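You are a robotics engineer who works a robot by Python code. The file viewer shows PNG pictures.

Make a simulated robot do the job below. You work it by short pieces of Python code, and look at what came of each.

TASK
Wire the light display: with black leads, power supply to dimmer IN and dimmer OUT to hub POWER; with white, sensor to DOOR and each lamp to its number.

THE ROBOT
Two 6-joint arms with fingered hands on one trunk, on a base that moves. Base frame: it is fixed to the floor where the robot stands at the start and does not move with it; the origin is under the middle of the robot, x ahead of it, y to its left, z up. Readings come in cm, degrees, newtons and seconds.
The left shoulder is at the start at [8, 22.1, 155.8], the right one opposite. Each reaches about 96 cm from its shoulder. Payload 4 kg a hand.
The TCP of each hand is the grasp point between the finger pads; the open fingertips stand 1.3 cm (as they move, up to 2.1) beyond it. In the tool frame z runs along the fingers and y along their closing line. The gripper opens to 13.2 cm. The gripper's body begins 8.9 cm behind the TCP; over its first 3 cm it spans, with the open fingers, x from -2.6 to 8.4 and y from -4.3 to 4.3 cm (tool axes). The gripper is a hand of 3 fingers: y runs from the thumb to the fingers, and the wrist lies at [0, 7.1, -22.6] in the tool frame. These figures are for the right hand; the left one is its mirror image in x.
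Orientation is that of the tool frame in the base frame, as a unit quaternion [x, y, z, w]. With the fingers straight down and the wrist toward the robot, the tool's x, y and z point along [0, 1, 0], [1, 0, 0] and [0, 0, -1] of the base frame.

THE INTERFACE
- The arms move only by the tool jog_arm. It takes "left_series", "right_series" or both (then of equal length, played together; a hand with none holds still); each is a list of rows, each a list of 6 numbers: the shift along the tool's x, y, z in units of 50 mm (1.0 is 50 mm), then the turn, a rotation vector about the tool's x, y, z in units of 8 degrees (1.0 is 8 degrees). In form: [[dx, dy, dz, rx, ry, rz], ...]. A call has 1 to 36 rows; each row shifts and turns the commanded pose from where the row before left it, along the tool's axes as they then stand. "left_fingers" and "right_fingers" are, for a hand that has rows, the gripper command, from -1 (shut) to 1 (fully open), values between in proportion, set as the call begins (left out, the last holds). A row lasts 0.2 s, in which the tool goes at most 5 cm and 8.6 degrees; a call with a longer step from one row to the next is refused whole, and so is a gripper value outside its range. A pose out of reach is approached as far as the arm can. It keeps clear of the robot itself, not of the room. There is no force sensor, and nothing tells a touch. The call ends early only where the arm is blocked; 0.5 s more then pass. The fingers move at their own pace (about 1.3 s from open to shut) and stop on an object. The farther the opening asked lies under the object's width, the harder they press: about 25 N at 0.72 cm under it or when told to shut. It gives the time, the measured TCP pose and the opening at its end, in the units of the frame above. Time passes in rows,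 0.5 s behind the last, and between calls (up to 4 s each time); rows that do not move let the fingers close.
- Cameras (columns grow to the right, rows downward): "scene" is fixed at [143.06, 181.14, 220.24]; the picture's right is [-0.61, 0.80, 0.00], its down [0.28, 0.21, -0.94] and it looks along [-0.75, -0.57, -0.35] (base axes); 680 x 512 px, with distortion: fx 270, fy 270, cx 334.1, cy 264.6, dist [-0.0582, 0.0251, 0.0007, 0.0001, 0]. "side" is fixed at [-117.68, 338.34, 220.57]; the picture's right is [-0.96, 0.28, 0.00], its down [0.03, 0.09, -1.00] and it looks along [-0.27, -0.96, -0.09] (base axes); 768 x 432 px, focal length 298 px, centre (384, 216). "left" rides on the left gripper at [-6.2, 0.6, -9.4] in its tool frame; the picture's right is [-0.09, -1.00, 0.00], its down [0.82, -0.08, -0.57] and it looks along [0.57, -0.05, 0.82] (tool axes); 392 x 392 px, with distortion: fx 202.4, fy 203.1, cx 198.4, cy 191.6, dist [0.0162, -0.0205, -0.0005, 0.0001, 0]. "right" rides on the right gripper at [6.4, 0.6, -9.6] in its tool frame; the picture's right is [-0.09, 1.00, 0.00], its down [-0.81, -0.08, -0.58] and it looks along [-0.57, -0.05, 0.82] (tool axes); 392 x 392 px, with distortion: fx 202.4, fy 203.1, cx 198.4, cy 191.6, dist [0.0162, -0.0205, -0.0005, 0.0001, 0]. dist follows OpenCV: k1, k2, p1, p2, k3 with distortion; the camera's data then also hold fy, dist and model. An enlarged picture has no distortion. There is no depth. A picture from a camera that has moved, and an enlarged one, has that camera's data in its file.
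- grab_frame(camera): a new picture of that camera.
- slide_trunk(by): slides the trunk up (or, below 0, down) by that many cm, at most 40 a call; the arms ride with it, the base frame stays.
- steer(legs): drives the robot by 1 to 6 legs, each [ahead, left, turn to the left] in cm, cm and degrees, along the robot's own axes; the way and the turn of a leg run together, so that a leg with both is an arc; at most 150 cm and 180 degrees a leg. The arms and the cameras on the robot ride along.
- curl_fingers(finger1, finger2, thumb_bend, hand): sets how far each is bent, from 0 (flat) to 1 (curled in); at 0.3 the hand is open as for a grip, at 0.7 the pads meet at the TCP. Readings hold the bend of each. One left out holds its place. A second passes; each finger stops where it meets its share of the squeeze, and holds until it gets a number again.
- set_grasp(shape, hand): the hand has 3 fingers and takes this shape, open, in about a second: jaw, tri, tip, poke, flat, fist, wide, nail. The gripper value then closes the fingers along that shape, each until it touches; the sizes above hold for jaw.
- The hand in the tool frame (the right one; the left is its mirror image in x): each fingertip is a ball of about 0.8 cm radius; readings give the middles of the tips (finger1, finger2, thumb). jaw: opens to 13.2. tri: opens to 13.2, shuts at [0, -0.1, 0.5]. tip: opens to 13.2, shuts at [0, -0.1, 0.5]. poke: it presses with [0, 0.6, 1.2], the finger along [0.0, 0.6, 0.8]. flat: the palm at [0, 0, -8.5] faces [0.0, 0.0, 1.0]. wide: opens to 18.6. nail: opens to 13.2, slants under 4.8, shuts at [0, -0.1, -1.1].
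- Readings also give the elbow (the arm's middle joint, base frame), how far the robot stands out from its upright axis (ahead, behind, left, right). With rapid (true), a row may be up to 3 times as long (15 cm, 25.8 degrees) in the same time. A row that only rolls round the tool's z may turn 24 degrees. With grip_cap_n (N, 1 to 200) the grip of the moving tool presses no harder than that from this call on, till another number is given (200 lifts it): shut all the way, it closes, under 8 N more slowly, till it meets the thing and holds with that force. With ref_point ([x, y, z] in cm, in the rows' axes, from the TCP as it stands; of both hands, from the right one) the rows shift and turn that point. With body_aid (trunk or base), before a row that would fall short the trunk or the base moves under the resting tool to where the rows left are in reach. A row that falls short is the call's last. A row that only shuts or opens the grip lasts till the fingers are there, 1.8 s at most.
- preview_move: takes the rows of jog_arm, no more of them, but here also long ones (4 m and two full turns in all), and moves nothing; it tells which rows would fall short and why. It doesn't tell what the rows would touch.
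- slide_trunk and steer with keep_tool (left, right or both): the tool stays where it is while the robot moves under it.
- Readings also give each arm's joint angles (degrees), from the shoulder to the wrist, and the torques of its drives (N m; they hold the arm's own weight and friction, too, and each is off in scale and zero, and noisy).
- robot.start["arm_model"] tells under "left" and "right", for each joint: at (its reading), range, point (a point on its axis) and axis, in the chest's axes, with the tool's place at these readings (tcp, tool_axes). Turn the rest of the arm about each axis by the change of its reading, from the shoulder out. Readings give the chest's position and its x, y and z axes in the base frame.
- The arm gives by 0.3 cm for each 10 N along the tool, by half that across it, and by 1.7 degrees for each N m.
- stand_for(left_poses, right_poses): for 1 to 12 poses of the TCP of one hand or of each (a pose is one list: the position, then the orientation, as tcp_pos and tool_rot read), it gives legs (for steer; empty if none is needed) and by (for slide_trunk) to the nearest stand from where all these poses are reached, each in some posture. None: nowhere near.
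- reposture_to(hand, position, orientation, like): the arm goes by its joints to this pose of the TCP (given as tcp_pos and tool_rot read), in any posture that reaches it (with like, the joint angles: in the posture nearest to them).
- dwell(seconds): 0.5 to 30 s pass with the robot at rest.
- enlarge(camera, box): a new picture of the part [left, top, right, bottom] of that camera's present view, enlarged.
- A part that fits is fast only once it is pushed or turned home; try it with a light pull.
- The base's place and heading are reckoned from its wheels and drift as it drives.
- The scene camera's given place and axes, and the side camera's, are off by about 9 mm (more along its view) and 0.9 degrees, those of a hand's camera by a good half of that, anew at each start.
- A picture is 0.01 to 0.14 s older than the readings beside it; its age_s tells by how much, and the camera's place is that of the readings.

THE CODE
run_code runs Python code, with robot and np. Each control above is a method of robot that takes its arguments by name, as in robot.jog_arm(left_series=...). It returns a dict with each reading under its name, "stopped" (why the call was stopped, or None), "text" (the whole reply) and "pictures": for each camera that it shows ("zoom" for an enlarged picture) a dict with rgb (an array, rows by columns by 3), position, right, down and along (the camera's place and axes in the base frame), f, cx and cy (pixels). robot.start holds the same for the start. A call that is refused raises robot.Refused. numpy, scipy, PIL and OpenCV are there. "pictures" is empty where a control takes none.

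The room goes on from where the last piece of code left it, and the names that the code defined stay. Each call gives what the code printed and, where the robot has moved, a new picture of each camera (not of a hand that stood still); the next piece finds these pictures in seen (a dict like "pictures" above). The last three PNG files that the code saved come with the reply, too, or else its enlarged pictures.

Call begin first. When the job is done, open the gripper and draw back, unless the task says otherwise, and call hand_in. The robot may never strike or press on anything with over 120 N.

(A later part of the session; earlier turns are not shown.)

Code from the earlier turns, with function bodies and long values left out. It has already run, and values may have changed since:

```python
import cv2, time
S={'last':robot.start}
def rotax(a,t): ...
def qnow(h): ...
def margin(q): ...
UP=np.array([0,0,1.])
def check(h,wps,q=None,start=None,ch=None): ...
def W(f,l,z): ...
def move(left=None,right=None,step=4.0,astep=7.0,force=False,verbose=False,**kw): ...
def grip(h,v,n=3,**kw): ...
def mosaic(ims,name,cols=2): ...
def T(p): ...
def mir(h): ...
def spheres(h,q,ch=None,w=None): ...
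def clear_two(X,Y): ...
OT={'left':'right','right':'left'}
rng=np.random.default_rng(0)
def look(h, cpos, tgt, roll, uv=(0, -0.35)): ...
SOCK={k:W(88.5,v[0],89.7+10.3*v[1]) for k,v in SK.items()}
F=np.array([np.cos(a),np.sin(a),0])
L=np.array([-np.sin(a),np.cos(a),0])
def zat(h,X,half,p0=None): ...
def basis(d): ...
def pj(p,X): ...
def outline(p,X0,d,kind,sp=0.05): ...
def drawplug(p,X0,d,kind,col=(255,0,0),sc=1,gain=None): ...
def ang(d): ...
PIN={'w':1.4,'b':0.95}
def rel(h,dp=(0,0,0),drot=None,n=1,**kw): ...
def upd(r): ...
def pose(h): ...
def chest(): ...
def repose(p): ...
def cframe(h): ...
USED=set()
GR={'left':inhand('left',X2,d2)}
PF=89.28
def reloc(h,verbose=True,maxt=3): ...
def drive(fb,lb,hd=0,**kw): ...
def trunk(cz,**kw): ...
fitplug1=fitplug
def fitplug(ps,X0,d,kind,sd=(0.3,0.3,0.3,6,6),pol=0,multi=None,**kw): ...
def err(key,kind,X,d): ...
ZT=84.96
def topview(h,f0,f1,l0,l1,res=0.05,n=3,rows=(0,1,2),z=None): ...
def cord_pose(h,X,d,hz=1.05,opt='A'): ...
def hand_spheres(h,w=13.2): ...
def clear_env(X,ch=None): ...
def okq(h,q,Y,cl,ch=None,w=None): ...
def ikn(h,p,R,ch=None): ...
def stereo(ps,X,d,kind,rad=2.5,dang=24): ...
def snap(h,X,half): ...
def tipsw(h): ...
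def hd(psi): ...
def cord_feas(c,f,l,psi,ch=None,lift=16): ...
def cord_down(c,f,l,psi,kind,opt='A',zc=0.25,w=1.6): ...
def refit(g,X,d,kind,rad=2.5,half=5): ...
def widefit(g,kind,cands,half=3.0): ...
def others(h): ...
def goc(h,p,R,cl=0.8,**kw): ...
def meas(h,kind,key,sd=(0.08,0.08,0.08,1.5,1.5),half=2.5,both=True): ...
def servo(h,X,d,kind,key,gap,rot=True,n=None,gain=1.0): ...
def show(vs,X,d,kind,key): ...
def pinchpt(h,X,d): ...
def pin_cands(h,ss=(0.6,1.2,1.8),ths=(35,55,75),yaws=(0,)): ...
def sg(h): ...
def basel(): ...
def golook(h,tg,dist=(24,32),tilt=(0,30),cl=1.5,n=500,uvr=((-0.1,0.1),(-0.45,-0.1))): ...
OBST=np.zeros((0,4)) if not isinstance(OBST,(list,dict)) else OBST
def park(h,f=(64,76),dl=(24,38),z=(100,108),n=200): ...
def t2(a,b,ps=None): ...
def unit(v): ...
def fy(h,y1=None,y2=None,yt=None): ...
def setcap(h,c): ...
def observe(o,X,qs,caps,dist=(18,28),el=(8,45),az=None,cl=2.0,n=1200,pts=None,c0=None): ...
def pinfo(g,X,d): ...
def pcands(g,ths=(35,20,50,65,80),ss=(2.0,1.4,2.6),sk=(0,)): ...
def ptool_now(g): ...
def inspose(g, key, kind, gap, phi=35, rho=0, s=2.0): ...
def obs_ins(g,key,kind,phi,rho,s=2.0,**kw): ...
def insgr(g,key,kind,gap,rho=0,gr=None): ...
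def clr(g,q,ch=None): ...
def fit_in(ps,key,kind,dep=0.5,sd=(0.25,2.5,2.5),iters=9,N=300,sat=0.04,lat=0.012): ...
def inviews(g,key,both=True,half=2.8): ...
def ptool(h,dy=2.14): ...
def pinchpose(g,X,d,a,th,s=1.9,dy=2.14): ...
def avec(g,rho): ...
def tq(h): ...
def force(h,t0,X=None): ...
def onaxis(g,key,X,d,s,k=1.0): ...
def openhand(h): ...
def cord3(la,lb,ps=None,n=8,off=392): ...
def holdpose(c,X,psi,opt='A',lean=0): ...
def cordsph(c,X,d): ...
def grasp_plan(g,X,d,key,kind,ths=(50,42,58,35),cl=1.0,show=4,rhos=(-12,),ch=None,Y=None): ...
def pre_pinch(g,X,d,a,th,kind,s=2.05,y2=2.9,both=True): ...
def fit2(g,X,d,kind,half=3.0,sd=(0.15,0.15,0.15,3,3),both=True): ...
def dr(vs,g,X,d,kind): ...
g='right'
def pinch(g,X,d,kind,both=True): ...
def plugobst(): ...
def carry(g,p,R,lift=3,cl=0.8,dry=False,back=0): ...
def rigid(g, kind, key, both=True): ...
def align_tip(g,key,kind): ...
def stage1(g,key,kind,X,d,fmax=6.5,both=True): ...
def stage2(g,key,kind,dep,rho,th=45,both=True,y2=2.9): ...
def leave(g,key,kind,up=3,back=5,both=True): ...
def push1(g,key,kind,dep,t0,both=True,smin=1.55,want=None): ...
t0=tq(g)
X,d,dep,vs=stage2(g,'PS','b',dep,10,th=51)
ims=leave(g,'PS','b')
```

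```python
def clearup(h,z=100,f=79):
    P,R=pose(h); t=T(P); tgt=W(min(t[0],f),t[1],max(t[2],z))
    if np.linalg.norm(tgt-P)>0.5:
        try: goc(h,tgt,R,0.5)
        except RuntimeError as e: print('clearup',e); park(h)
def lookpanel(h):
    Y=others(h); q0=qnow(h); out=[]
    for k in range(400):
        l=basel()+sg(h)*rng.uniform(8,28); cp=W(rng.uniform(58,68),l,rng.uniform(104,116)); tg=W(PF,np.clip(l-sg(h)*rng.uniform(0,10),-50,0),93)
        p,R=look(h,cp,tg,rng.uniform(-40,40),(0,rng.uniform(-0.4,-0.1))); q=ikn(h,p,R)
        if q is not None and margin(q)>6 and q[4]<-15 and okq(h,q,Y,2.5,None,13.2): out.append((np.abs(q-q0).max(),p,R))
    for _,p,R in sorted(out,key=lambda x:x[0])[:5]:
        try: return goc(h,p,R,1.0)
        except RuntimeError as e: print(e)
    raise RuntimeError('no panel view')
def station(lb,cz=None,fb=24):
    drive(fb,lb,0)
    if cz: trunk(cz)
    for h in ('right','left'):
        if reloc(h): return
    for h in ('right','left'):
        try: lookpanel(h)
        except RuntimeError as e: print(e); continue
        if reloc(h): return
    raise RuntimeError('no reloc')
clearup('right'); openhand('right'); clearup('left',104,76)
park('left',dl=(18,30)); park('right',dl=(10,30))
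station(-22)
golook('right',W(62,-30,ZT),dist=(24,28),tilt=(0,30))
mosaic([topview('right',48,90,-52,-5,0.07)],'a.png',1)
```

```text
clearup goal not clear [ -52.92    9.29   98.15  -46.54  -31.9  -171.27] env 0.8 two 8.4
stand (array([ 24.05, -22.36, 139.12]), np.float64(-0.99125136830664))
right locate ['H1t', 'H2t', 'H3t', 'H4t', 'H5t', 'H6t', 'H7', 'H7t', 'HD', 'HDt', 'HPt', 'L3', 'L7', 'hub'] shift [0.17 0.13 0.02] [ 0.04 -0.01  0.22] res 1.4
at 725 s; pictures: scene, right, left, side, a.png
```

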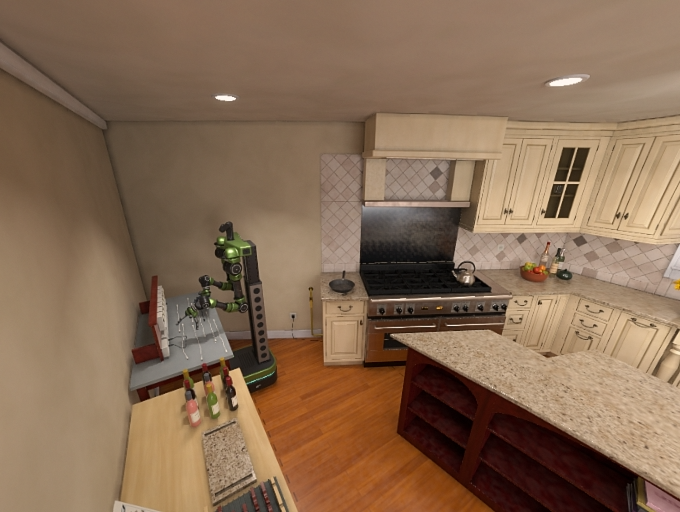

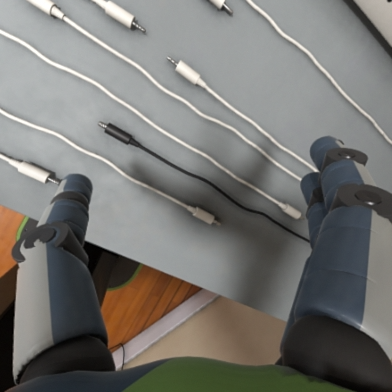

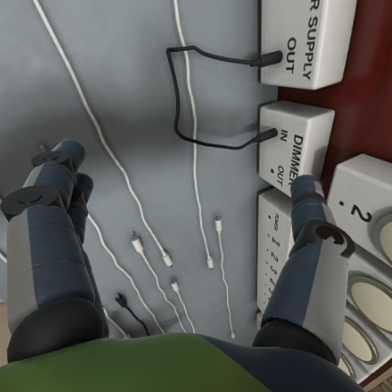

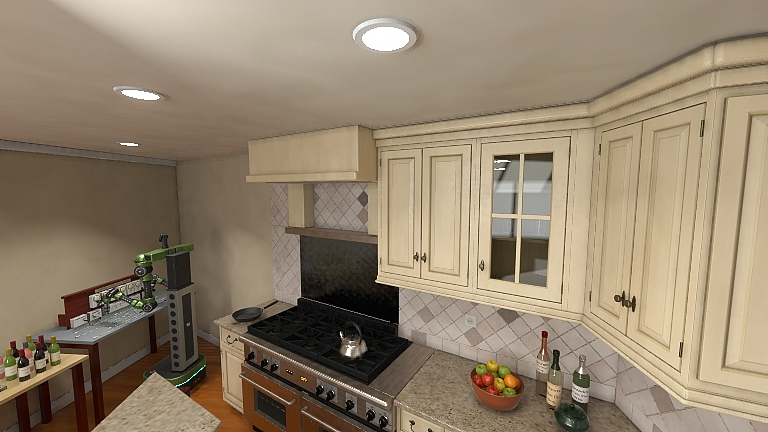

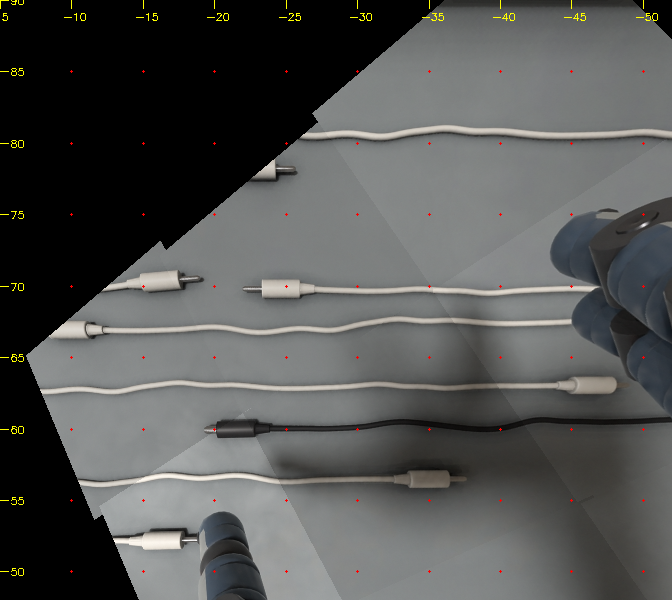

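```python
print(cord_feas('right',60.1,-29.5,90,lift=10))
def chs(lb,cz,fb=24):
    c,C=chest(); return (W(fb,lb,cz),C)
def instab(g,key,kind,lbs,czs,rhos=(-15,0,15),phi=42):
    for cz in czs:
        for lb in lbs:
            row=[]
            for rho in rhos:
                p,R=inspose(g,key,kind,0,phi,rho,2.1); R=rotax(UP,np.radians(sg(g)*7))@R; q=ikn(g,p,R,chs(lb,cz)); row.append(None if q is None else q[3:].round(0).astype(int).tolist())
            print(g,key,cz,lb,row)
instab('left','OUT','b',(-30,-22,-14,-6),(139,150))
instab('left','HP','b',(-14,-6),(139,150))
```

```text
{'A': ([24, 17, 10], [-35, -18, 123, -23, -72, -145]), 'B': ([-26, -33, -40], [-23, 1, 105, 23, -141, 36])}
left OUT 139 -30 [[36, -43, 82], [55, -45, 77], [73, -47, 74]]
left OUT 139 -22 [[20, -36, 100], [43, -34, 91], [66, -35, 81]]
left OUT 139 -14 [[1, -34, 121], [22, -27, 112], [53, -23, 95]]
left OUT 139 -6 [[-16, -35, 140], [-3, -25, 138], [23, -15, 125]]
left OUT 150 -30 [[55, -30, 59], [75, -37, 51], [91, -44, 48]]
left OUT 150 -22 [[37, -20, 81], [71, -24, 59], [95, -32, 47]]
left OUT 150 -14 [[2, -15, 120], [56, -12, 77], [103, -19, 42]]
left OUT 150 -6 [[-33, -17, 158], [-10, -6, 146], [131, -8, 16]]
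left HP 139 -14 [[-19, -35, 143], [-7, -25, 143], [15, -14, 133]]
left HP 139 -6 [[-32, -37, 157], [-27, -27, 164], [-26, -15, 175]]
left HP 150 -14 [[-37, -18, 163], [-27, -7, 164], [145, -6, 2]]
left HP 150 -6 [[-56, -22, -175], [-71, -13, -150], [-136, -9, -74]]
at 725 s; pictures: none, as the robot has not moved
```

```python
c='right'; g='left'; kind='b'
pg,Rg=cord_pose(c,W(60.1,-29.5,0),hd(90))
observe(g,W(60,-26,ZT+3),[ikn(c,pg,Rg),ikn(c,pg+9*UP,Rg)],[],dist=(19,25),el=(15,35),az=(40,100))
z=cord_down(c,60.1,-29.5,90,kind,'A',zc=0.22,w=1.6); Xc=W(60.1,-29.5,ZT+0.6); ims=[z,zat(g,Xc,3)]
r=grip(c,-0.985,n=5,grip_cap_n=8); print(r[c+'_fingertips'],r[c+'_width'])
rel(c,2.3*UP,n=4); ims+=[zat(c,Xc+1.5*UP,4),zat(g,Xc+1.5*UP,4)]
mosaic(ims,'a.png')
```

```text
cord [ 60.12 -29.5   85.18] 92.0 43
tips z [0.84 0.84 1.02]
[[1.16, 0.33, -1.01], [-1.13, 0.28, -1.1], [-0.02, -0.69, -1.36]] 0.01
at 745 s; pictures: scene, right, left, side, a.png
```

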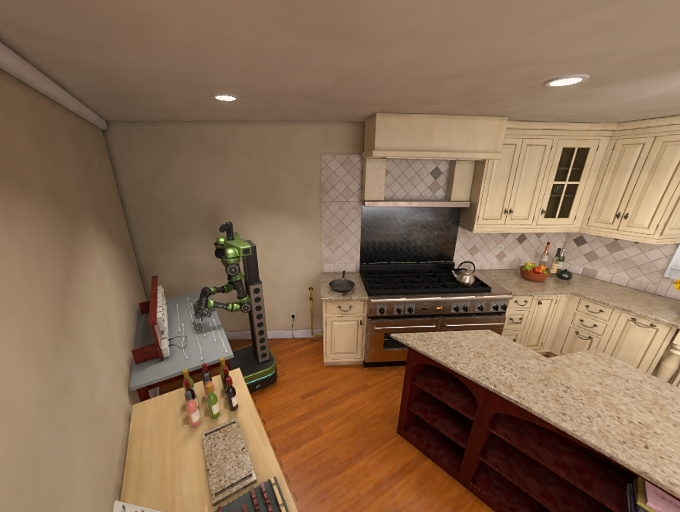

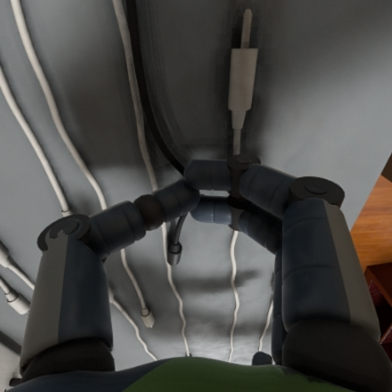

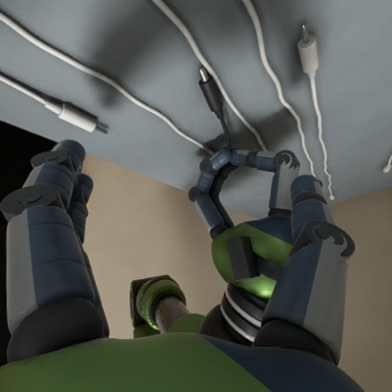

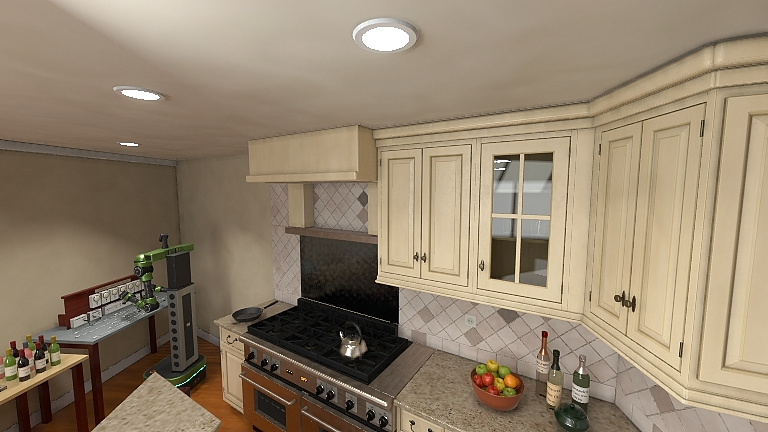

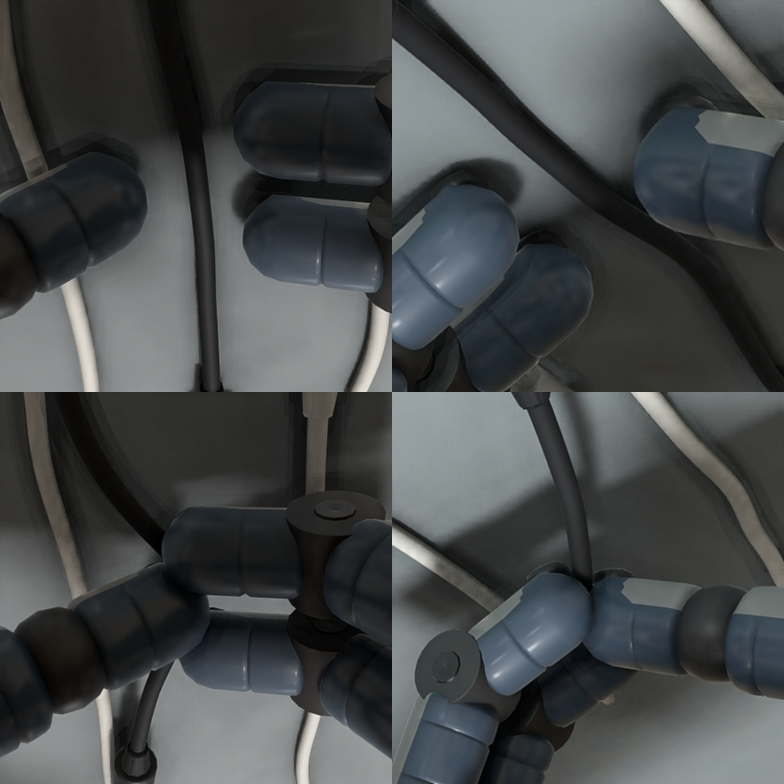

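```python
def hangfind(c,g,psi,sc,kind,half=5.5):
    P,R=pose(c); H=P+R@np.array([0,0,-0.6]); Xp=H+3.3*hd(psi)-(sc-3.0)*UP; dp=unit(0.3*hd(psi)-UP)
    vs=[snap(h,Xp-1.3*dp,half) for h in (g,c)]
    for z in vs: repose(z)
    X,d,s=stereo(vs,Xp,dp,kind,rad=3.0,dang=28); return X,d,vs
psi=88; P,R=pose(c); p1,R1=holdpose(c,W(66,-27,ZT+10.5),psi,'A',25); print(check(c,[(P+5*UP,R),(p1,R1)]))
move(right=[(P+5*UP+1.5*L,R),(p1,R1)],step=1.3,astep=4); upd(robot.dwell(seconds=2))
X,d,vs=hangfind(c,g,psi,9.3,kind)
GP=grasp_plan(g,X,d,'OUT',kind)
mosaic([drawplug(z,X,d,kind) for z in vs],'a.png')
```

```text
{'margin': 14.3, 'jump': np.float64(6.4), 'err': 0, 'q5': np.float64(73.2), 'q': array([ -18.2,  -10.8,  129.8,    5.5,  -73.2, -150.6])}
stereo det [0.57, 0.56] miss [0.16 0.16] fit [ 63.63 -23.47  87.15] [-165.21  -71.2 ] 0.53 vs pred [-2.47  0.12 -1.53]
th 50 a [-114.   12.] q [ -12.    4.  101.   30.  -91. -143.] two 1.1 env 2.0 dq 222
th 50 a [-124.   14.] q [ -12.    7.   96.   35.  -93. -152.] two 1.3 env 2.1 dq 231
th 42 a [-114.   12.] q [  -8.    3.   98.   38.  -89. -144.] two 1.2 env 2.0 dq 236
th 50 a [-134.   16.] q [ -12.   10.   91.   39.  -95. -161.] two 1.4 env 2.2 dq 239
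at 750 s; pictures: scene, right, side, a.png
```

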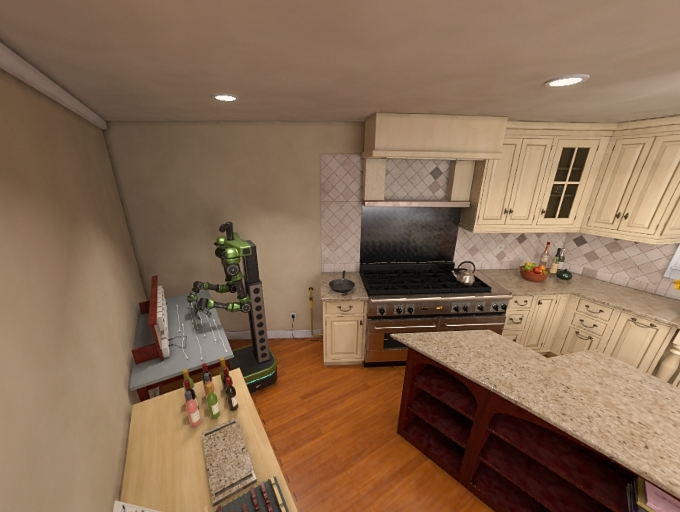

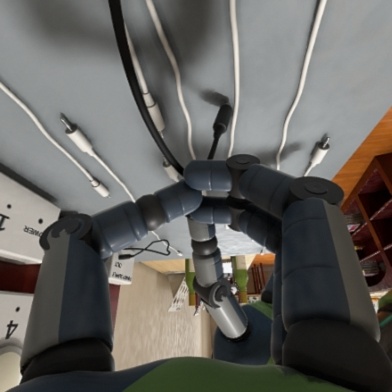

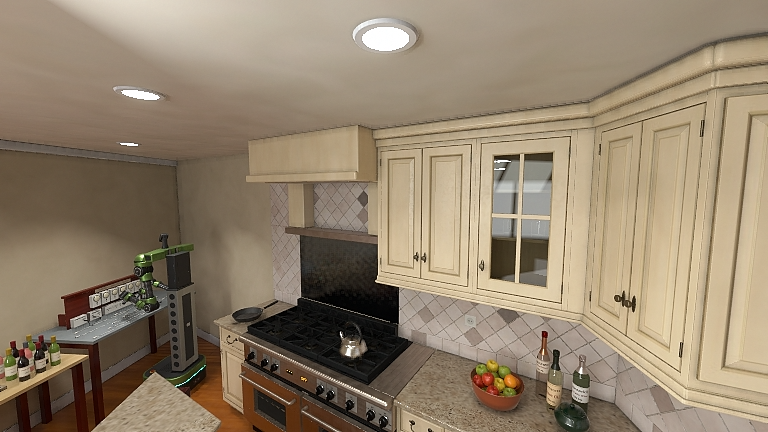

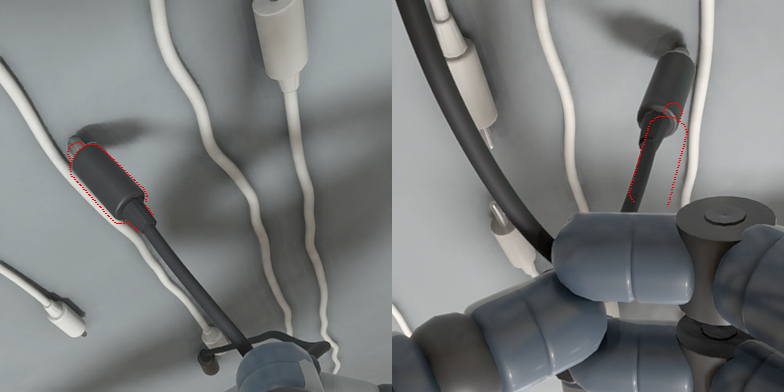

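```python
def dirs_around(d,dang,st=12):
    b=basis(d); out=[d]
    for k in range(1,int(round(dang/st))+1):
        t=np.radians(k*st); n=int(round(2*np.pi*np.sin(t)/np.radians(st)))
        out+=[np.cos(t)*d+np.sin(t)*(np.cos(a)*b[:,1]+np.sin(a)*b[:,2]) for a in np.arange(n)*2*np.pi/n]
    return out
def find3(ps,X,d,kind,rad=3.0,dang=36,dirs=None,zr=None,top=5):
    Cn=X-1.3*d; gx_=np.arange(-rad,rad+0.01,0.12); gz=gx_ if zr is None else np.arange(zr[0],zr[1]+0.01,0.12)
    Gd=np.stack(np.meshgrid(gx_,gx_,gz,indexing='ij'),-1).reshape(-1,3); Gd=Gd[np.linalg.norm(Gd[:,:2],axis=1)<=rad]+Cn; Gd=Gd[Gd[:,2]>ZT+0.45]; V=[]
    for p in ps:
        o=p['position']; D=np.linalg.norm(Cn-o); sc=min(1,22/(p['f']/D)); im=cv2.resize(np.asarray(p['rgb']).astype(np.float32).mean(2),None,fx=sc,fy=sc,interpolation=cv2.INTER_AREA); gl=cv2.GaussianBlur(np.log(im+25),(0,0),0.7)
        gx=cv2.Sobel(gl,cv2.CV_32F,1,0)/8; gy=cv2.Sobel(gl,cv2.CV_32F,0,1)/8; den=gx*gx+gy*gy+0.025**2; pol=(1 if kind=='w' else -1)
        ch=[cv2.GaussianBlur(a,(0,0),1.1) for a in((gx*gx-gy*gy)/den,2*gx*gy/den,gx/np.sqrt(den),gy/np.sqrt(den))]
        uv=((pj(p,Gd)+0.5)*sc-0.5); ok=(uv>0).all(1)&(uv<im.shape[0]-1).all(1); ui=np.round(np.clip(uv,0,im.shape[0]-1)).astype(int); kk=np.linalg.norm(Gd-o,axis=1)/D
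        ks=np.exp(np.arange(-3,4)*0.11); ki=np.abs(np.log(kk)[:,None]-np.log(ks)).argmin(1); big=dict(p); big['caps']=[]; V.append((p,o,sc,ch,ui,ok,ks,ki,big,pol))
    out=[]
    for d1 in (dirs or dirs_around(d,dang)):
        tot=np.zeros(len(Gd))
        for p,o,sc,ch,ui,ok,ks,ki,big,pol in V:
            M,n,part=outline(big,Cn+1.3*d1,d1,kind,0.08)
            if len(M)<15: continue
            u0=(pj(p,Cn+1.3*d1+M@basis(d1).T)-pj(p,Cn))*sc; a0=np.arctan2(n[:,1],n[:,0]); w=np.array([0.9,1,0.7])[part]; wp=w*(part>0)*(0.45 if kind=='b' else 0.15)*(-pol)
            for j in np.unique(ki):
                u=u0/ks[j]; r=int(np.abs(u).max())+2; q_=np.round(u).astype(int)+r; s=0
                for c_,v in zip(ch,(w*np.cos(2*a0),w*np.sin(2*a0),wp*n[:,0],wp*n[:,1])):
                    K=np.zeros((2*r+1,2*r+1),np.float32); np.add.at(K,(q_[:,1],q_[:,0]),v); s=s+cv2.filter2D(c_,-1,K,borderType=cv2.BORDER_CONSTANT)
                m=ki==j; tot[m]+=np.where(ok[m],s[ui[m,1],ui[m,0]],0)/w.sum()
        i=tot.argmax(); out.append((tot[i],Gd[i]+1.3*d1,d1))
    out.sort(key=lambda x:-x[0]); pol=-1 if kind=='b' else 0
    fs=[fitplug1(ps,x[1],x[2],kind,sd=(0.15,0.12,0.12,4,4),pol=pol,iters=11,N=300) for x in out[:top]]; X1,d1,s=max(fs,key=lambda r:r[2])
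    X1,d1,s=fitplug(ps,X1,d1,kind,sd=(0.06,0.05,0.05,1.5,1.5),pol=pol)
    print('find3',[round(float(x[0]),2) for x in out[:3]],'fit',T(X1),ang(d1),round(s,2),'vs pred',T(X1-X)); return X1,d1,s
def hangfind(c,g,psi,sc,kind,half=5.5,rad=3.2):
    P,R=pose(c); H=P+R@np.array([0,0,-0.3]); Xp=H+2.5*hd(psi)-(sc-0.8)*UP; Xp[2]=max(Xp[2],ZT+1); dp=unit(0.1*hd(psi)-UP)
    vs=[snap(h,Xp-1.3*dp,half) for h in (g,c)]
    for z in vs: repose(z)
    X,d,s=find3(vs,Xp,dp,kind,rad=rad,dang=36); return X,d,vs
import time
rel(c,2.5*UP,n=3); upd(robot.dwell(seconds=2)); t_=time.time()
X,d,vs=hangfind(c,g,psi,10.5,kind); print(time.time()-t_,T(pose(c)[0]))
GP=grasp_plan(g,X,d,'OUT',kind)
mosaic([drawplug(z,X,d,kind) for z in vs],'a.png')
```

```text
find3 [1.72, 1.45, 1.43] fit [ 64.82 -25.02  88.  ] [165.22 -80.64] 0.72 vs pred [-1.45 -0.84  0.55]
36.926644802093506 [ 66.08 -26.46  96.9 ]
th 35 a [-144.    6.] q [ -14.   16.   83.   45.  -97. -166.] two 1.1 env 0.9 dq 266
at 753 s; pictures: scene, right, side, a.png
```

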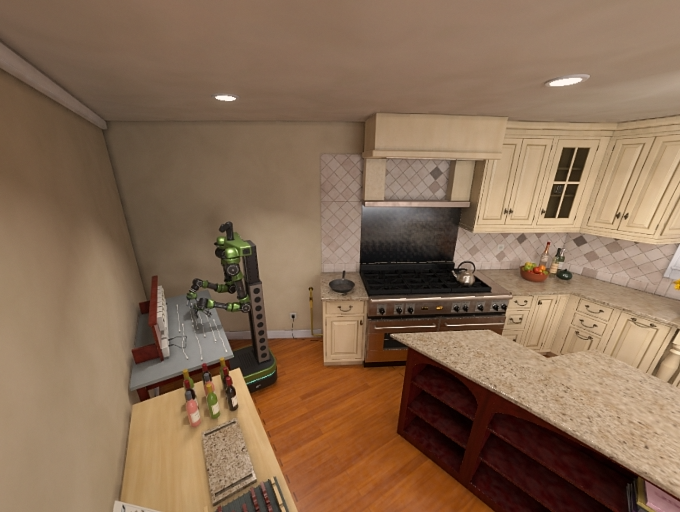

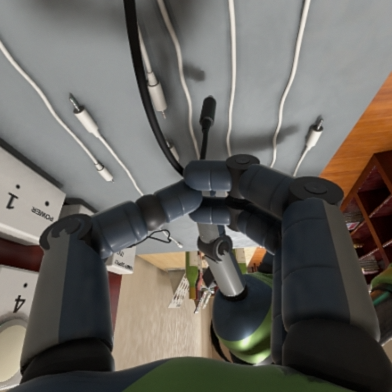

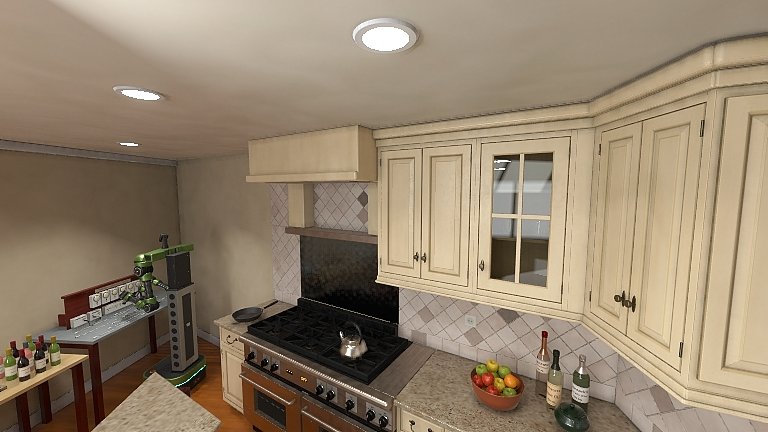

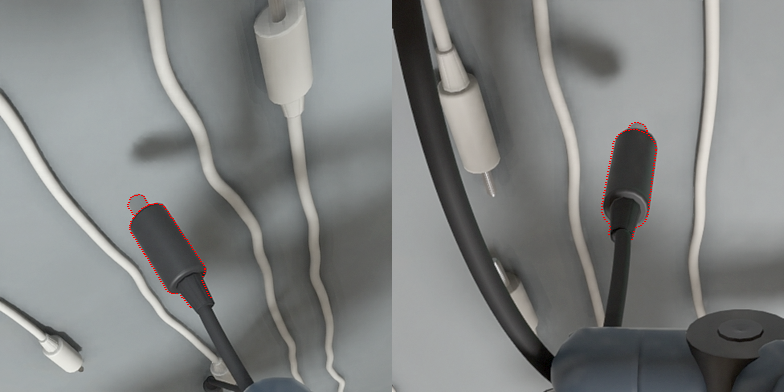

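```python
_hs0=hand_spheres
def hand_spheres(h,w=13.2):
    s=_hs0(h,w)
    if S['last'][h+'_shape']=='nail' and w<5:
        y=w/2+0.5; f=[]
        for x in (1.2,-1.2): f+=[(x,y,-1.1,1.0),(x,y+2.3,-1.5,1.0),(x,y+3.3,-3,1.05),(x,y+4.3,-4.5,1.25),(x,4,-7,1.3)]
        f+=[(0,-y,-1.3,1.05),(0,-y-2.1,-3,1.1),(0,-y-4.2,-4.8,1.35),(0,-4,-7,1.4)]; f=np.array(f); f[:,:3]*=mir(h); s[:14]=f
    return s
def lean_plan(c,g,X,d,psi,key,kind,leans=(25,35,45,55),dps=(0,),opt='A'):
    P,R=pose(c); H=P+R@np.array([0,0,-1.12]); out=[]
    for ln in leans:
        for dp in dps:
            p,R1=holdpose(c,H,psi+dp,opt,ln); q=ikn(c,p,R1)
            if q is None or margin(q)<4 or q[4]>-12 or np.abs(q-qnow(c)).max()>80 or clear_env(spheres(c,q))<1: continue
            Y=np.vstack([spheres(c,q)]+[np.atleast_2d(o) for o in OBST]); o=grasp_plan(g,X,d,key,kind,show=0,Y=Y,ths=(50,42))
            if o: out.append((o[0][0]-0.05*ln,ln,dp,p,R1,o[0])); print(ln,dp,'th',o[0][1],'a',ang(o[0][2]).round(0),'q',o[0][3].round(0),'two %.1f env %.1f'%o[0][4:6])
    return sorted(out,key=lambda x:-x[0])
LP=lean_plan(c,g,X,d,psi,'OUT',kind)
mosaic([cframe('left')['rgb'][:8,:8]],'a.png',1)
```

```text
25 0 th 42 a [-125.    3.] q [ -14.    6.  100.   32.  -90. -150.] two 1.7 env 3.1
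35 0 th 50 a [-125.    3.] q [ -18.    6.  103.   24.  -91. -149.] two 1.1 env 3.2
45 0 th 50 a [-125.    3.] q [ -18.    6.  103.   24.  -91. -149.] two 1.3 env 3.2
55 0 th 50 a [-125.    3.] q [ -18.    6.  103.   24.  -91. -149.] two 1.6 env 3.2
at 753 s; pictures: a.png
```

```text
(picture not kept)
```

```python
o=[x for x in LP if x[1]==45][0]; move(right=[(o[3],o[4])],step=1.3,astep=4); upd(robot.dwell(seconds=2))
X,d,vs=refit(g,X,d,kind,rad=1.5,half=4)
GP=grasp_plan(g,X,d,'OUT',kind,ths=(50,44),show=2); th,A=GP[0][1:3]
X,d,vs=pre_pinch(g,X,d,A,th,kind); ims=[drawplug(z,X,d,kind) for z in vs]
X,d,vs=fit2(g,X,d,kind); pinfo(g,X,d)
mosaic(ims+dr(vs,g,X,d,kind),'a.png')
```

```text
stereo det [0.71, 0.79] miss [0.07 0.07] fit [ 64.24 -25.3   87.8 ] [171.61 -79.09] 0.55 vs pred [-0.59 -0.29 -0.2 ]
th 50 a [-118.    4.] q [ -18.    4.  105.   22.  -90. -143.] two 1.1 env 2.9 dq 222
th 44 a [-118.    4.] q [ -15.    4.  103.   29.  -89. -144.] two 1.6 env 2.9 dq 233
stereo det [0.78, 0.71] miss [0.04 0.04] fit [ 64.71 -24.42  87.91] [144.23 -79.22] 0.78 vs pred [0.47 0.88 0.11]
fit [ 64.7  -24.42  87.94] [144.24 -79.15] 0.78 moved [-0.02 -0.01  0.03]
s [4.05 2.49 1.75] r [2.92 2.47 1.98] out -0.02 theta 50 skew -9 gap 4.51
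at 773 s; pictures: scene, right, left, side, a.png
```

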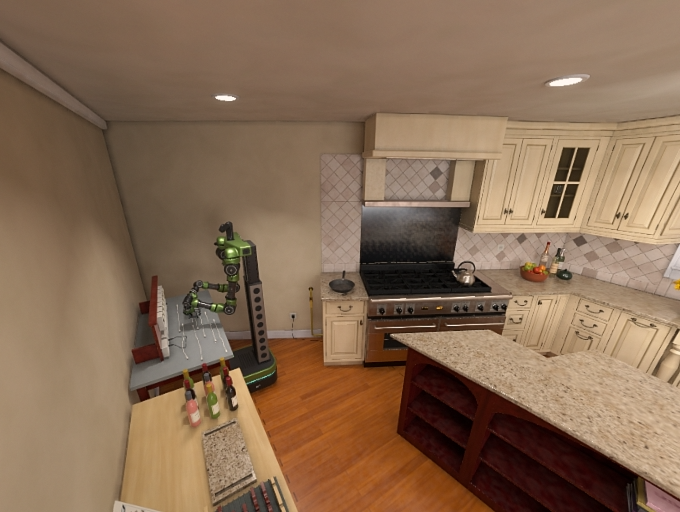

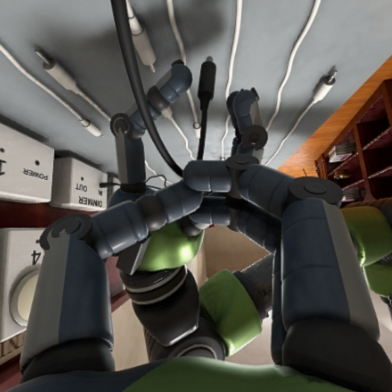

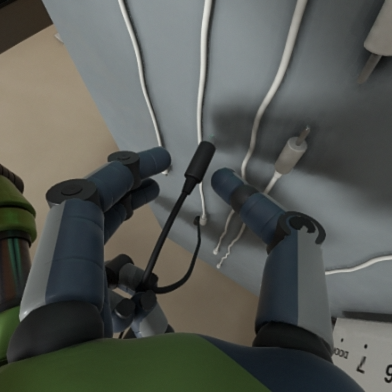

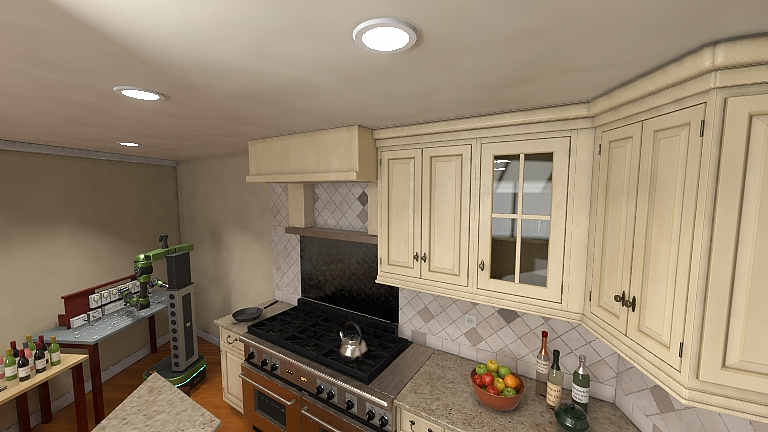

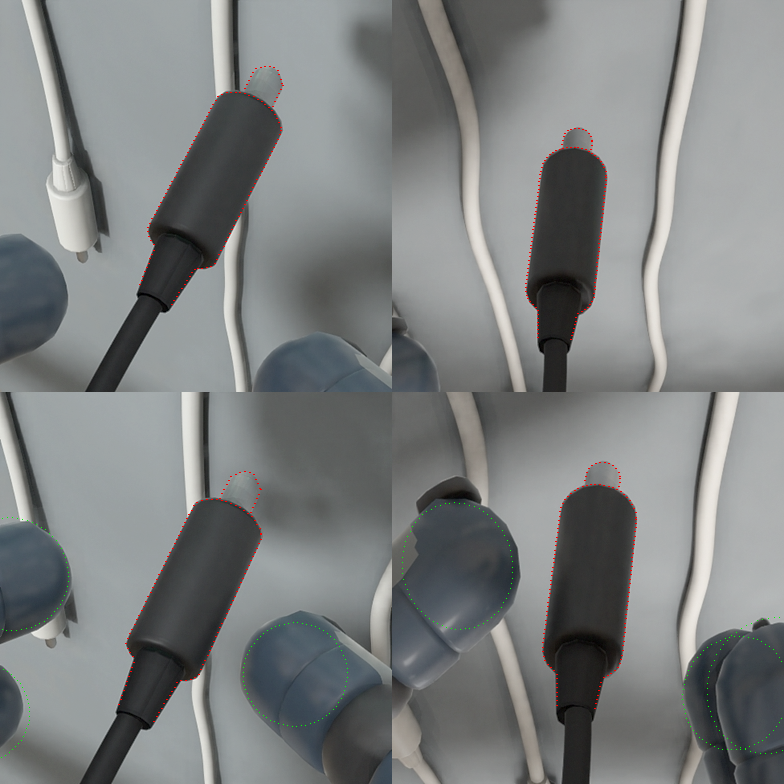

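```python
def release_holder(c):
    grip(c,-0.2,n=4,grip_cap_n=200); P,R=pose(c); im=cframe(c)['rgb']
    move(**{c:[(P-3*R[:,2]+1*UP,R),(P-6*R[:,2]+3*UP,R)]},step=1.5); openhand(c); return [im,cframe(c)['rgb']]
def rho_tab(g,key,kind,rhos=range(-30,31,10)):
    out={}
    for rho in rhos:
        qs=[ikn(g,*insgr(g,key,kind,gp,rho)) for gp in (-0.7,4)]+[ikn(g,*pinchpose(g,SOCK[key],F,avec(g,rho),48,3.1,1.75))]
        if any(q is None for q in qs): continue
        ob=np.array([o for o in OBST]); c2=min(clear_two(spheres(g,q,None,2.0),ob) for q in (qs[0],qs[2])) if len(ob) else 9
        out[rho]=(min(margin(q) for q in qs),max(q[4] for q in qs),max(np.abs(qs[0]-q).max() for q in qs),c2,clr(g,qs[0])[1],qs[0]); print(rho,qs[0].round(0),'m %.0f q5 %.0f spread %.0f plugs %.1f body %.1f'%out[rho][:5])
    return out
X,d,vs=pinch(g,X,d,kind); ims=dr(vs,g,X,d,kind)
ims+=release_holder(c)
RT=rho_tab(g,'OUT',kind)
mosaic(ims,'a.png')
```

```text
[-1.21  1.01  0.63  1.26  2.85  0.54  0.06 -0.93  0.43]
fit [ 64.58 -24.49  87.99] [144.97 -82.96] 0.74 moved [-0.11 -0.06  0.05]
s [4.09 2.05 2.07] r [2.65 1.13 1.19] out 0.00 theta 51 skew 1 gap 2.33
-30 [-10.  -5. 102.  12. -35.  91.] m 39 q5 -34 spread 7 plugs 2.8 body 5.4
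-20 [ -6.  -6. 103.  26. -34.  87.] m 38 q5 -34 spread 7 plugs 2.4 body 5.2
-10 [ -3.  -6. 103.  39. -35.  83.] m 37 q5 -34 spread 7 plugs 2.1 body 5.2
0 [  1.  -6. 102.  53. -36.  79.] m 38 q5 -36 spread 7 plugs 2.0 body 5.3
10 [  4.  -6. 101.  66. -37.  75.] m 39 q5 -37 spread 7 plugs 2.0 body 5.6
20 [  7.  -6.  99.  78. -39.  73.] m 41 q5 -39 spread 7 plugs 2.1 body 5.9
30 [ 10.  -5.  96.  90. -42.  71.] m 44 q5 -42 spread 7 plugs 2.4 body 6.3
at 780 s; pictures: scene, right, left, side, a.png
```

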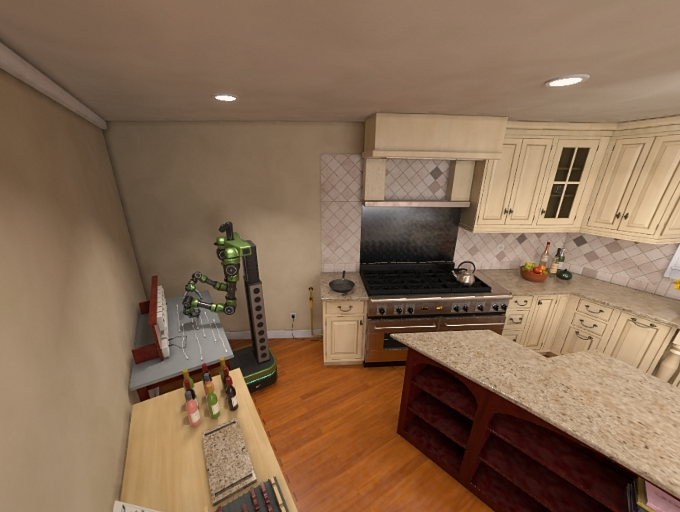

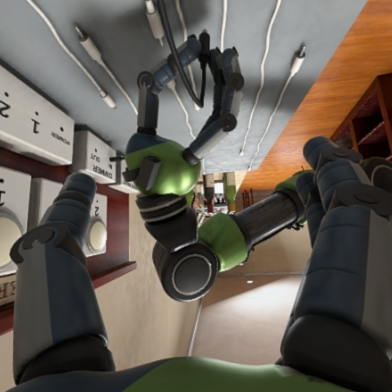

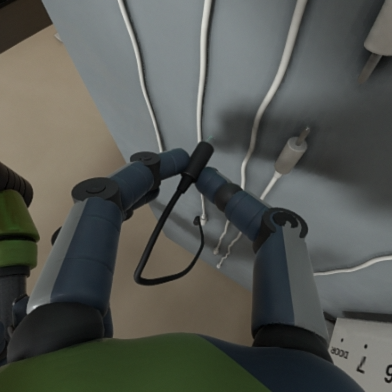

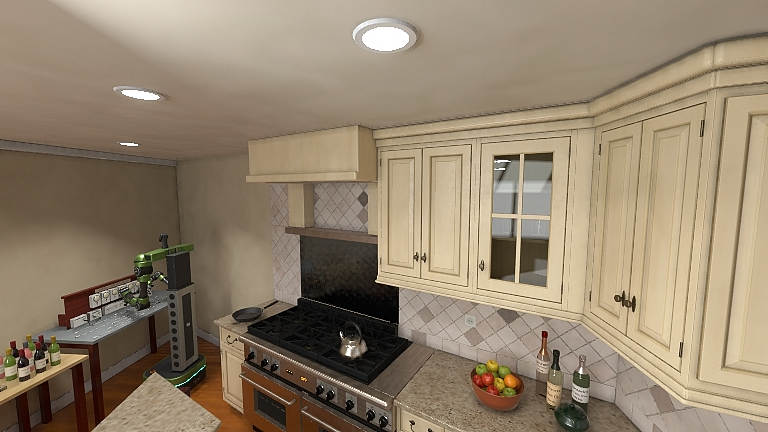

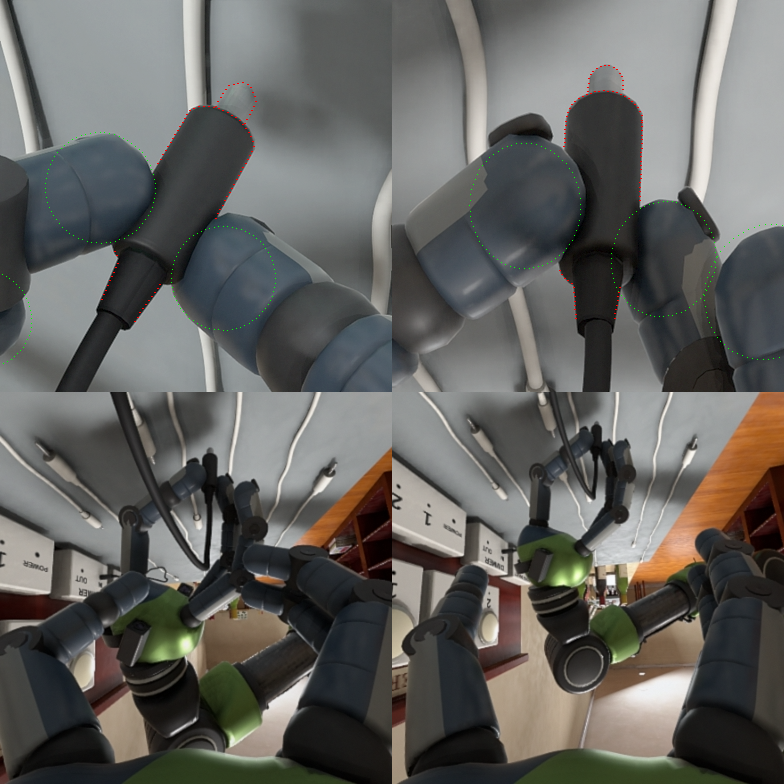

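```python
def to_socket(g,key,kind,rho,lift=5,back=2,gap=4):
    p,R=insgr(g,key,kind,gap,rho); e1,u,e3,_=ptool(g); th=np.degrees(np.arctan2(GR[g][1]@e3,GR[g][1]@e1))
    try: carry(g,p+1.0*UP,R,lift=lift,back=back,dry=True)
    except RuntimeError as e: print(e,'-> park'); park(OT[g],dl=(26,40))
    carry(g,p+1.0*UP,R,lift=lift,back=back)
    obs_ins(g,key,kind,90-th,rho,2.1)
    move(**{g:[insgr(g,key,kind,2.5,rho)]},step=2)
    X,d,ims=widefit(g,kind,[GR[g]]+pcands(g,ths=(th-12,th+12),ss=(2.1,))); pinfo(g,X,d); return X,d,ims
X,d,ims=to_socket(g,'OUT',kind,-12)
X,d,vs=align_tip(g,'OUT',kind)
mosaic(ims+show(vs,X,d,kind,'OUT'),'a.png')
```

```text
obs 155 [array([ 74., -35.,  97.]), array([ 76., -33., 100.])]
held [-1.66 -0.76  1.97] [-0.48 -0.4   0.78] 0.69 [np.float64(0.69), np.float64(0.69), np.float64(0.69)] [-4.02  1.02 -2.63 -1.98  1.07 -0.3  -1.96 -1.23  0.03]
s [4.02 1.98 1.96] r [2.82 1.11 1.23] out -0.15 theta 52 skew -0 gap 2.33
tip [-2.59 -0.15 -0.03] ang [-0.6 -1.3] s 0.67 lm [3, 9] slip [-0.    0.   -0.02] t 795.6
tip [-1.05 -0.01 -0.06] ang [ 0.  -0.1] s 0.65 lm [3, 9] slip [0.01 0.   0.02] t 796.6
tip [-0.52 -0.02  0.03] ang [-0.4  0.1] s 0.64 lm [3, 9] slip [ 0.02 -0.01  0.01] t 797.1
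tip [-0.2   0.05  0.03] ang [-0.1  0.7] s 0.68 lm [2, 9] slip [-0.01  0.    0.02] t 798.2
tip [-0.21  0.05  0.03] ang [-0.1  0.4] s 0.68 lm [2, 9] slip [-0.    0.   -0.02] t 798.6
tip [-0.21  0.05  0.02] ang [-0.1  0. ] s 0.68 lm [2, 9] slip [ 0. -0.  0.] t 798.9
s [4.03 1.99 1.97] r [2.82 1.11 1.23] out -0.13 theta 52 skew -0 gap 2.33
at 799 s; pictures: scene, right, left, side, a.png
```

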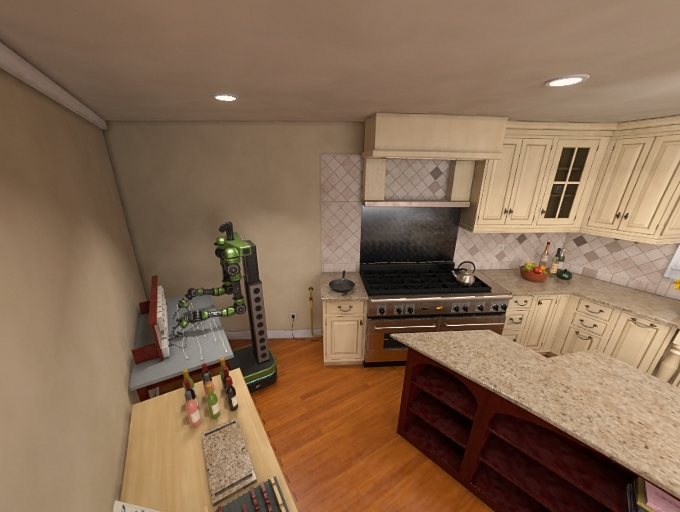

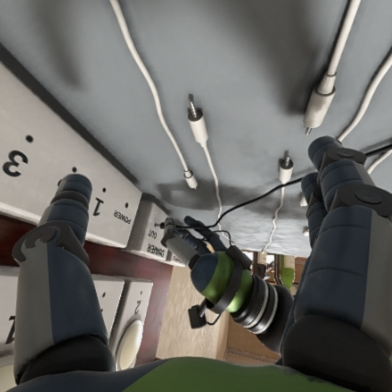

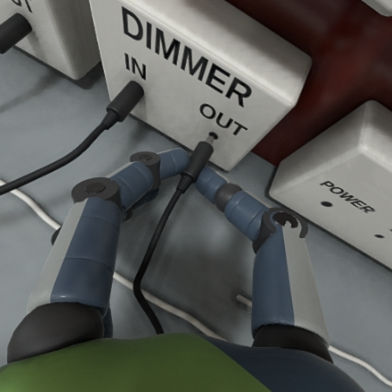

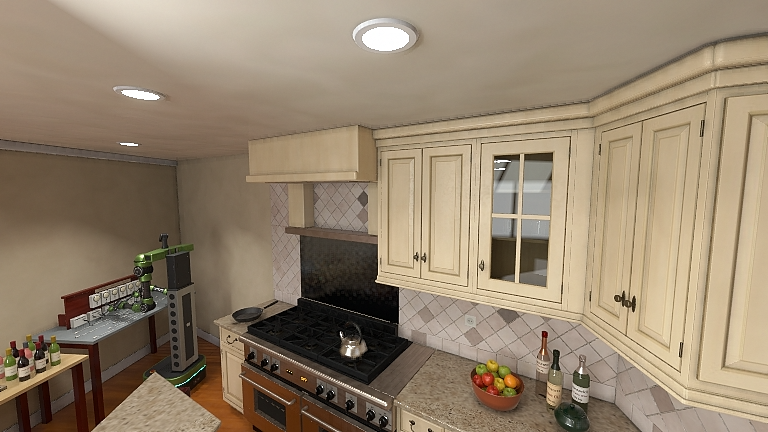

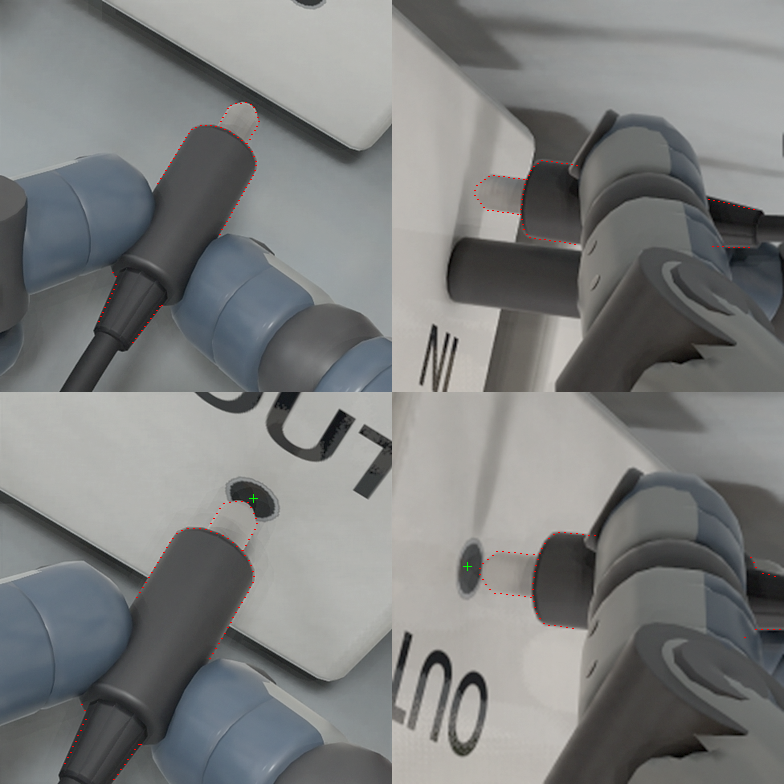

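```python
WANT={'b':0.45,'w':0.9}
def insert1(g,key,kind,X,d,both=True):
    t0=tq(g); tip,_=err(key,kind,X,d); rel(g,(0.3-tip[0])*F-0.8*(tip[1]*L+tip[2]*UP),n=3); dep=0.22; sp=None
    for k in range(10):
        f=force(g,t0); vs=inviews(g,key,both); X,d,dep=fit_in(vs,key,kind,dep,sd=(0.15,2,2)); s=pinfo(g,X,d); print('   F',f.round(1))
        slip=0 if sp is None else sp-s; sp=s
        if f[0]>13.5 or s<1.55 or dep>WANT[kind] or (slip>0.15 and dep>0.4) or (f[0]>9 and dep<0.13) or k==9: break
        st=0.3 if f[0]<10 else 0.2; rel(g,st*F+onaxis(g,key,X,d,s,0.6),n=2); dep+=0.4*st if f[0]>4 else 0.8*st
    if f[0]>1.5: rel(g,-0.045*(f[0]-1)*F,n=1)
    return X,d,dep,vs
def finish(g,key,kind,X,d,rho,th=48,dmin=None):
    X,d,dep,vs=insert1(g,key,kind,X,d); ims=[drawplug(z,X,d,kind) for z in vs]
    if dep<(dmin or {'b':0.4,'w':0.65}[kind]): print('NOT DEEP ENOUGH'); return ims
    X,d,dep,vs=stage2(g,key,kind,dep,rho,th=th)
    if dep<PIN[kind]-0.06: print('NOT HOME'); return ims+[drawplug(z,X,d,kind) for z in vs]
    return leave(g,key,kind)
mosaic(finish(g,'OUT',kind,X,d,-12,50),'a.png')
```

```text
OUT depth 0.16 of 0.95  yaw -1.4 pitch 0.5  s 0.77
s [4.04 1.97 2.07] r [2.76 1.09 1.21] out -0.08 theta 51 skew 2 gap 2.30
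   F [ 5.3  0.1 -1.5]
OUT depth 0.32 of 0.95  yaw -0.9 pitch 0.1  s 0.75
s [3.95 2.04 2.01] r [2.77 1.12 1.24] out -0.07 theta 52 skew -1 gap 2.36
   F [ 8.4 -0.5 -1.6]
OUT depth 0.43 of 0.95  yaw -1.1 pitch 2.3  s 0.76
s [3.98 1.99 1.97] r [2.68 1.09 1.27] out -0.06 theta 49 skew -0 gap 2.36
   F [11.7 -1.6 -1.6]
OUT depth 0.50 of 0.95  yaw -0.5 pitch 2.1  s 0.77
s [3.91 1.86 1.89] r [2.66 1.18 1.22] out -0.10 theta 50 skew 1 gap 2.39
   F [13.2 -2.  -1.7]
OUT depth 0.47 of 0.95  yaw 2.9 pitch 1.5  s 0.74
OUT depth 0.48 of 0.95  yaw 3.0 pitch 1.8  s 0.79
OUT depth 0.47 of 0.95  yaw 2.9 pitch 0.9  s 0.80
s [5.17 3.12 3.18] r [2.92 0.83 1.06] out -0.07 theta 51 skew 2 gap 1.89
   F [ 1.5  0.1 -0.1]
OUT depth 0.49 of 0.95  yaw 0.1 pitch 3.0  s 0.80
s [5.21 3.05 3.16] r [2.62 0.99 1.09] out -0.05 theta 49 skew 3 gap 2.08
   F [11.9  0.3 -0.5]
OUT depth 0.92 of 0.95  yaw -0.9 pitch 1.4  s 0.79
s [5.05 3.07 3.13] r [2.69 0.9  1.06] out -0.07 theta 50 skew 2 gap 1.95
   F [10.6  1.6 -1. ]
OUT depth 0.96 of 0.95  yaw -0.2 pitch -0.6  s 0.80
s [4.89 2.92 3.06] r [2.93 0.87 1.19] out -0.14 theta 52 skew 4 gap 2.05
   F [16.4 -0.7  1.2]
OUT depth 0.91 of 0.95  yaw -2.8 pitch -0.8  s 0.78
pull [-5.8  0.6  1.1]
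OUT depth 0.90 of 0.95  yaw -2.0 pitch -0.2  s 0.76
DONE ['IN', 'OUT', 'PS']
at 816 s; pictures: scene, left, side, a.png
```

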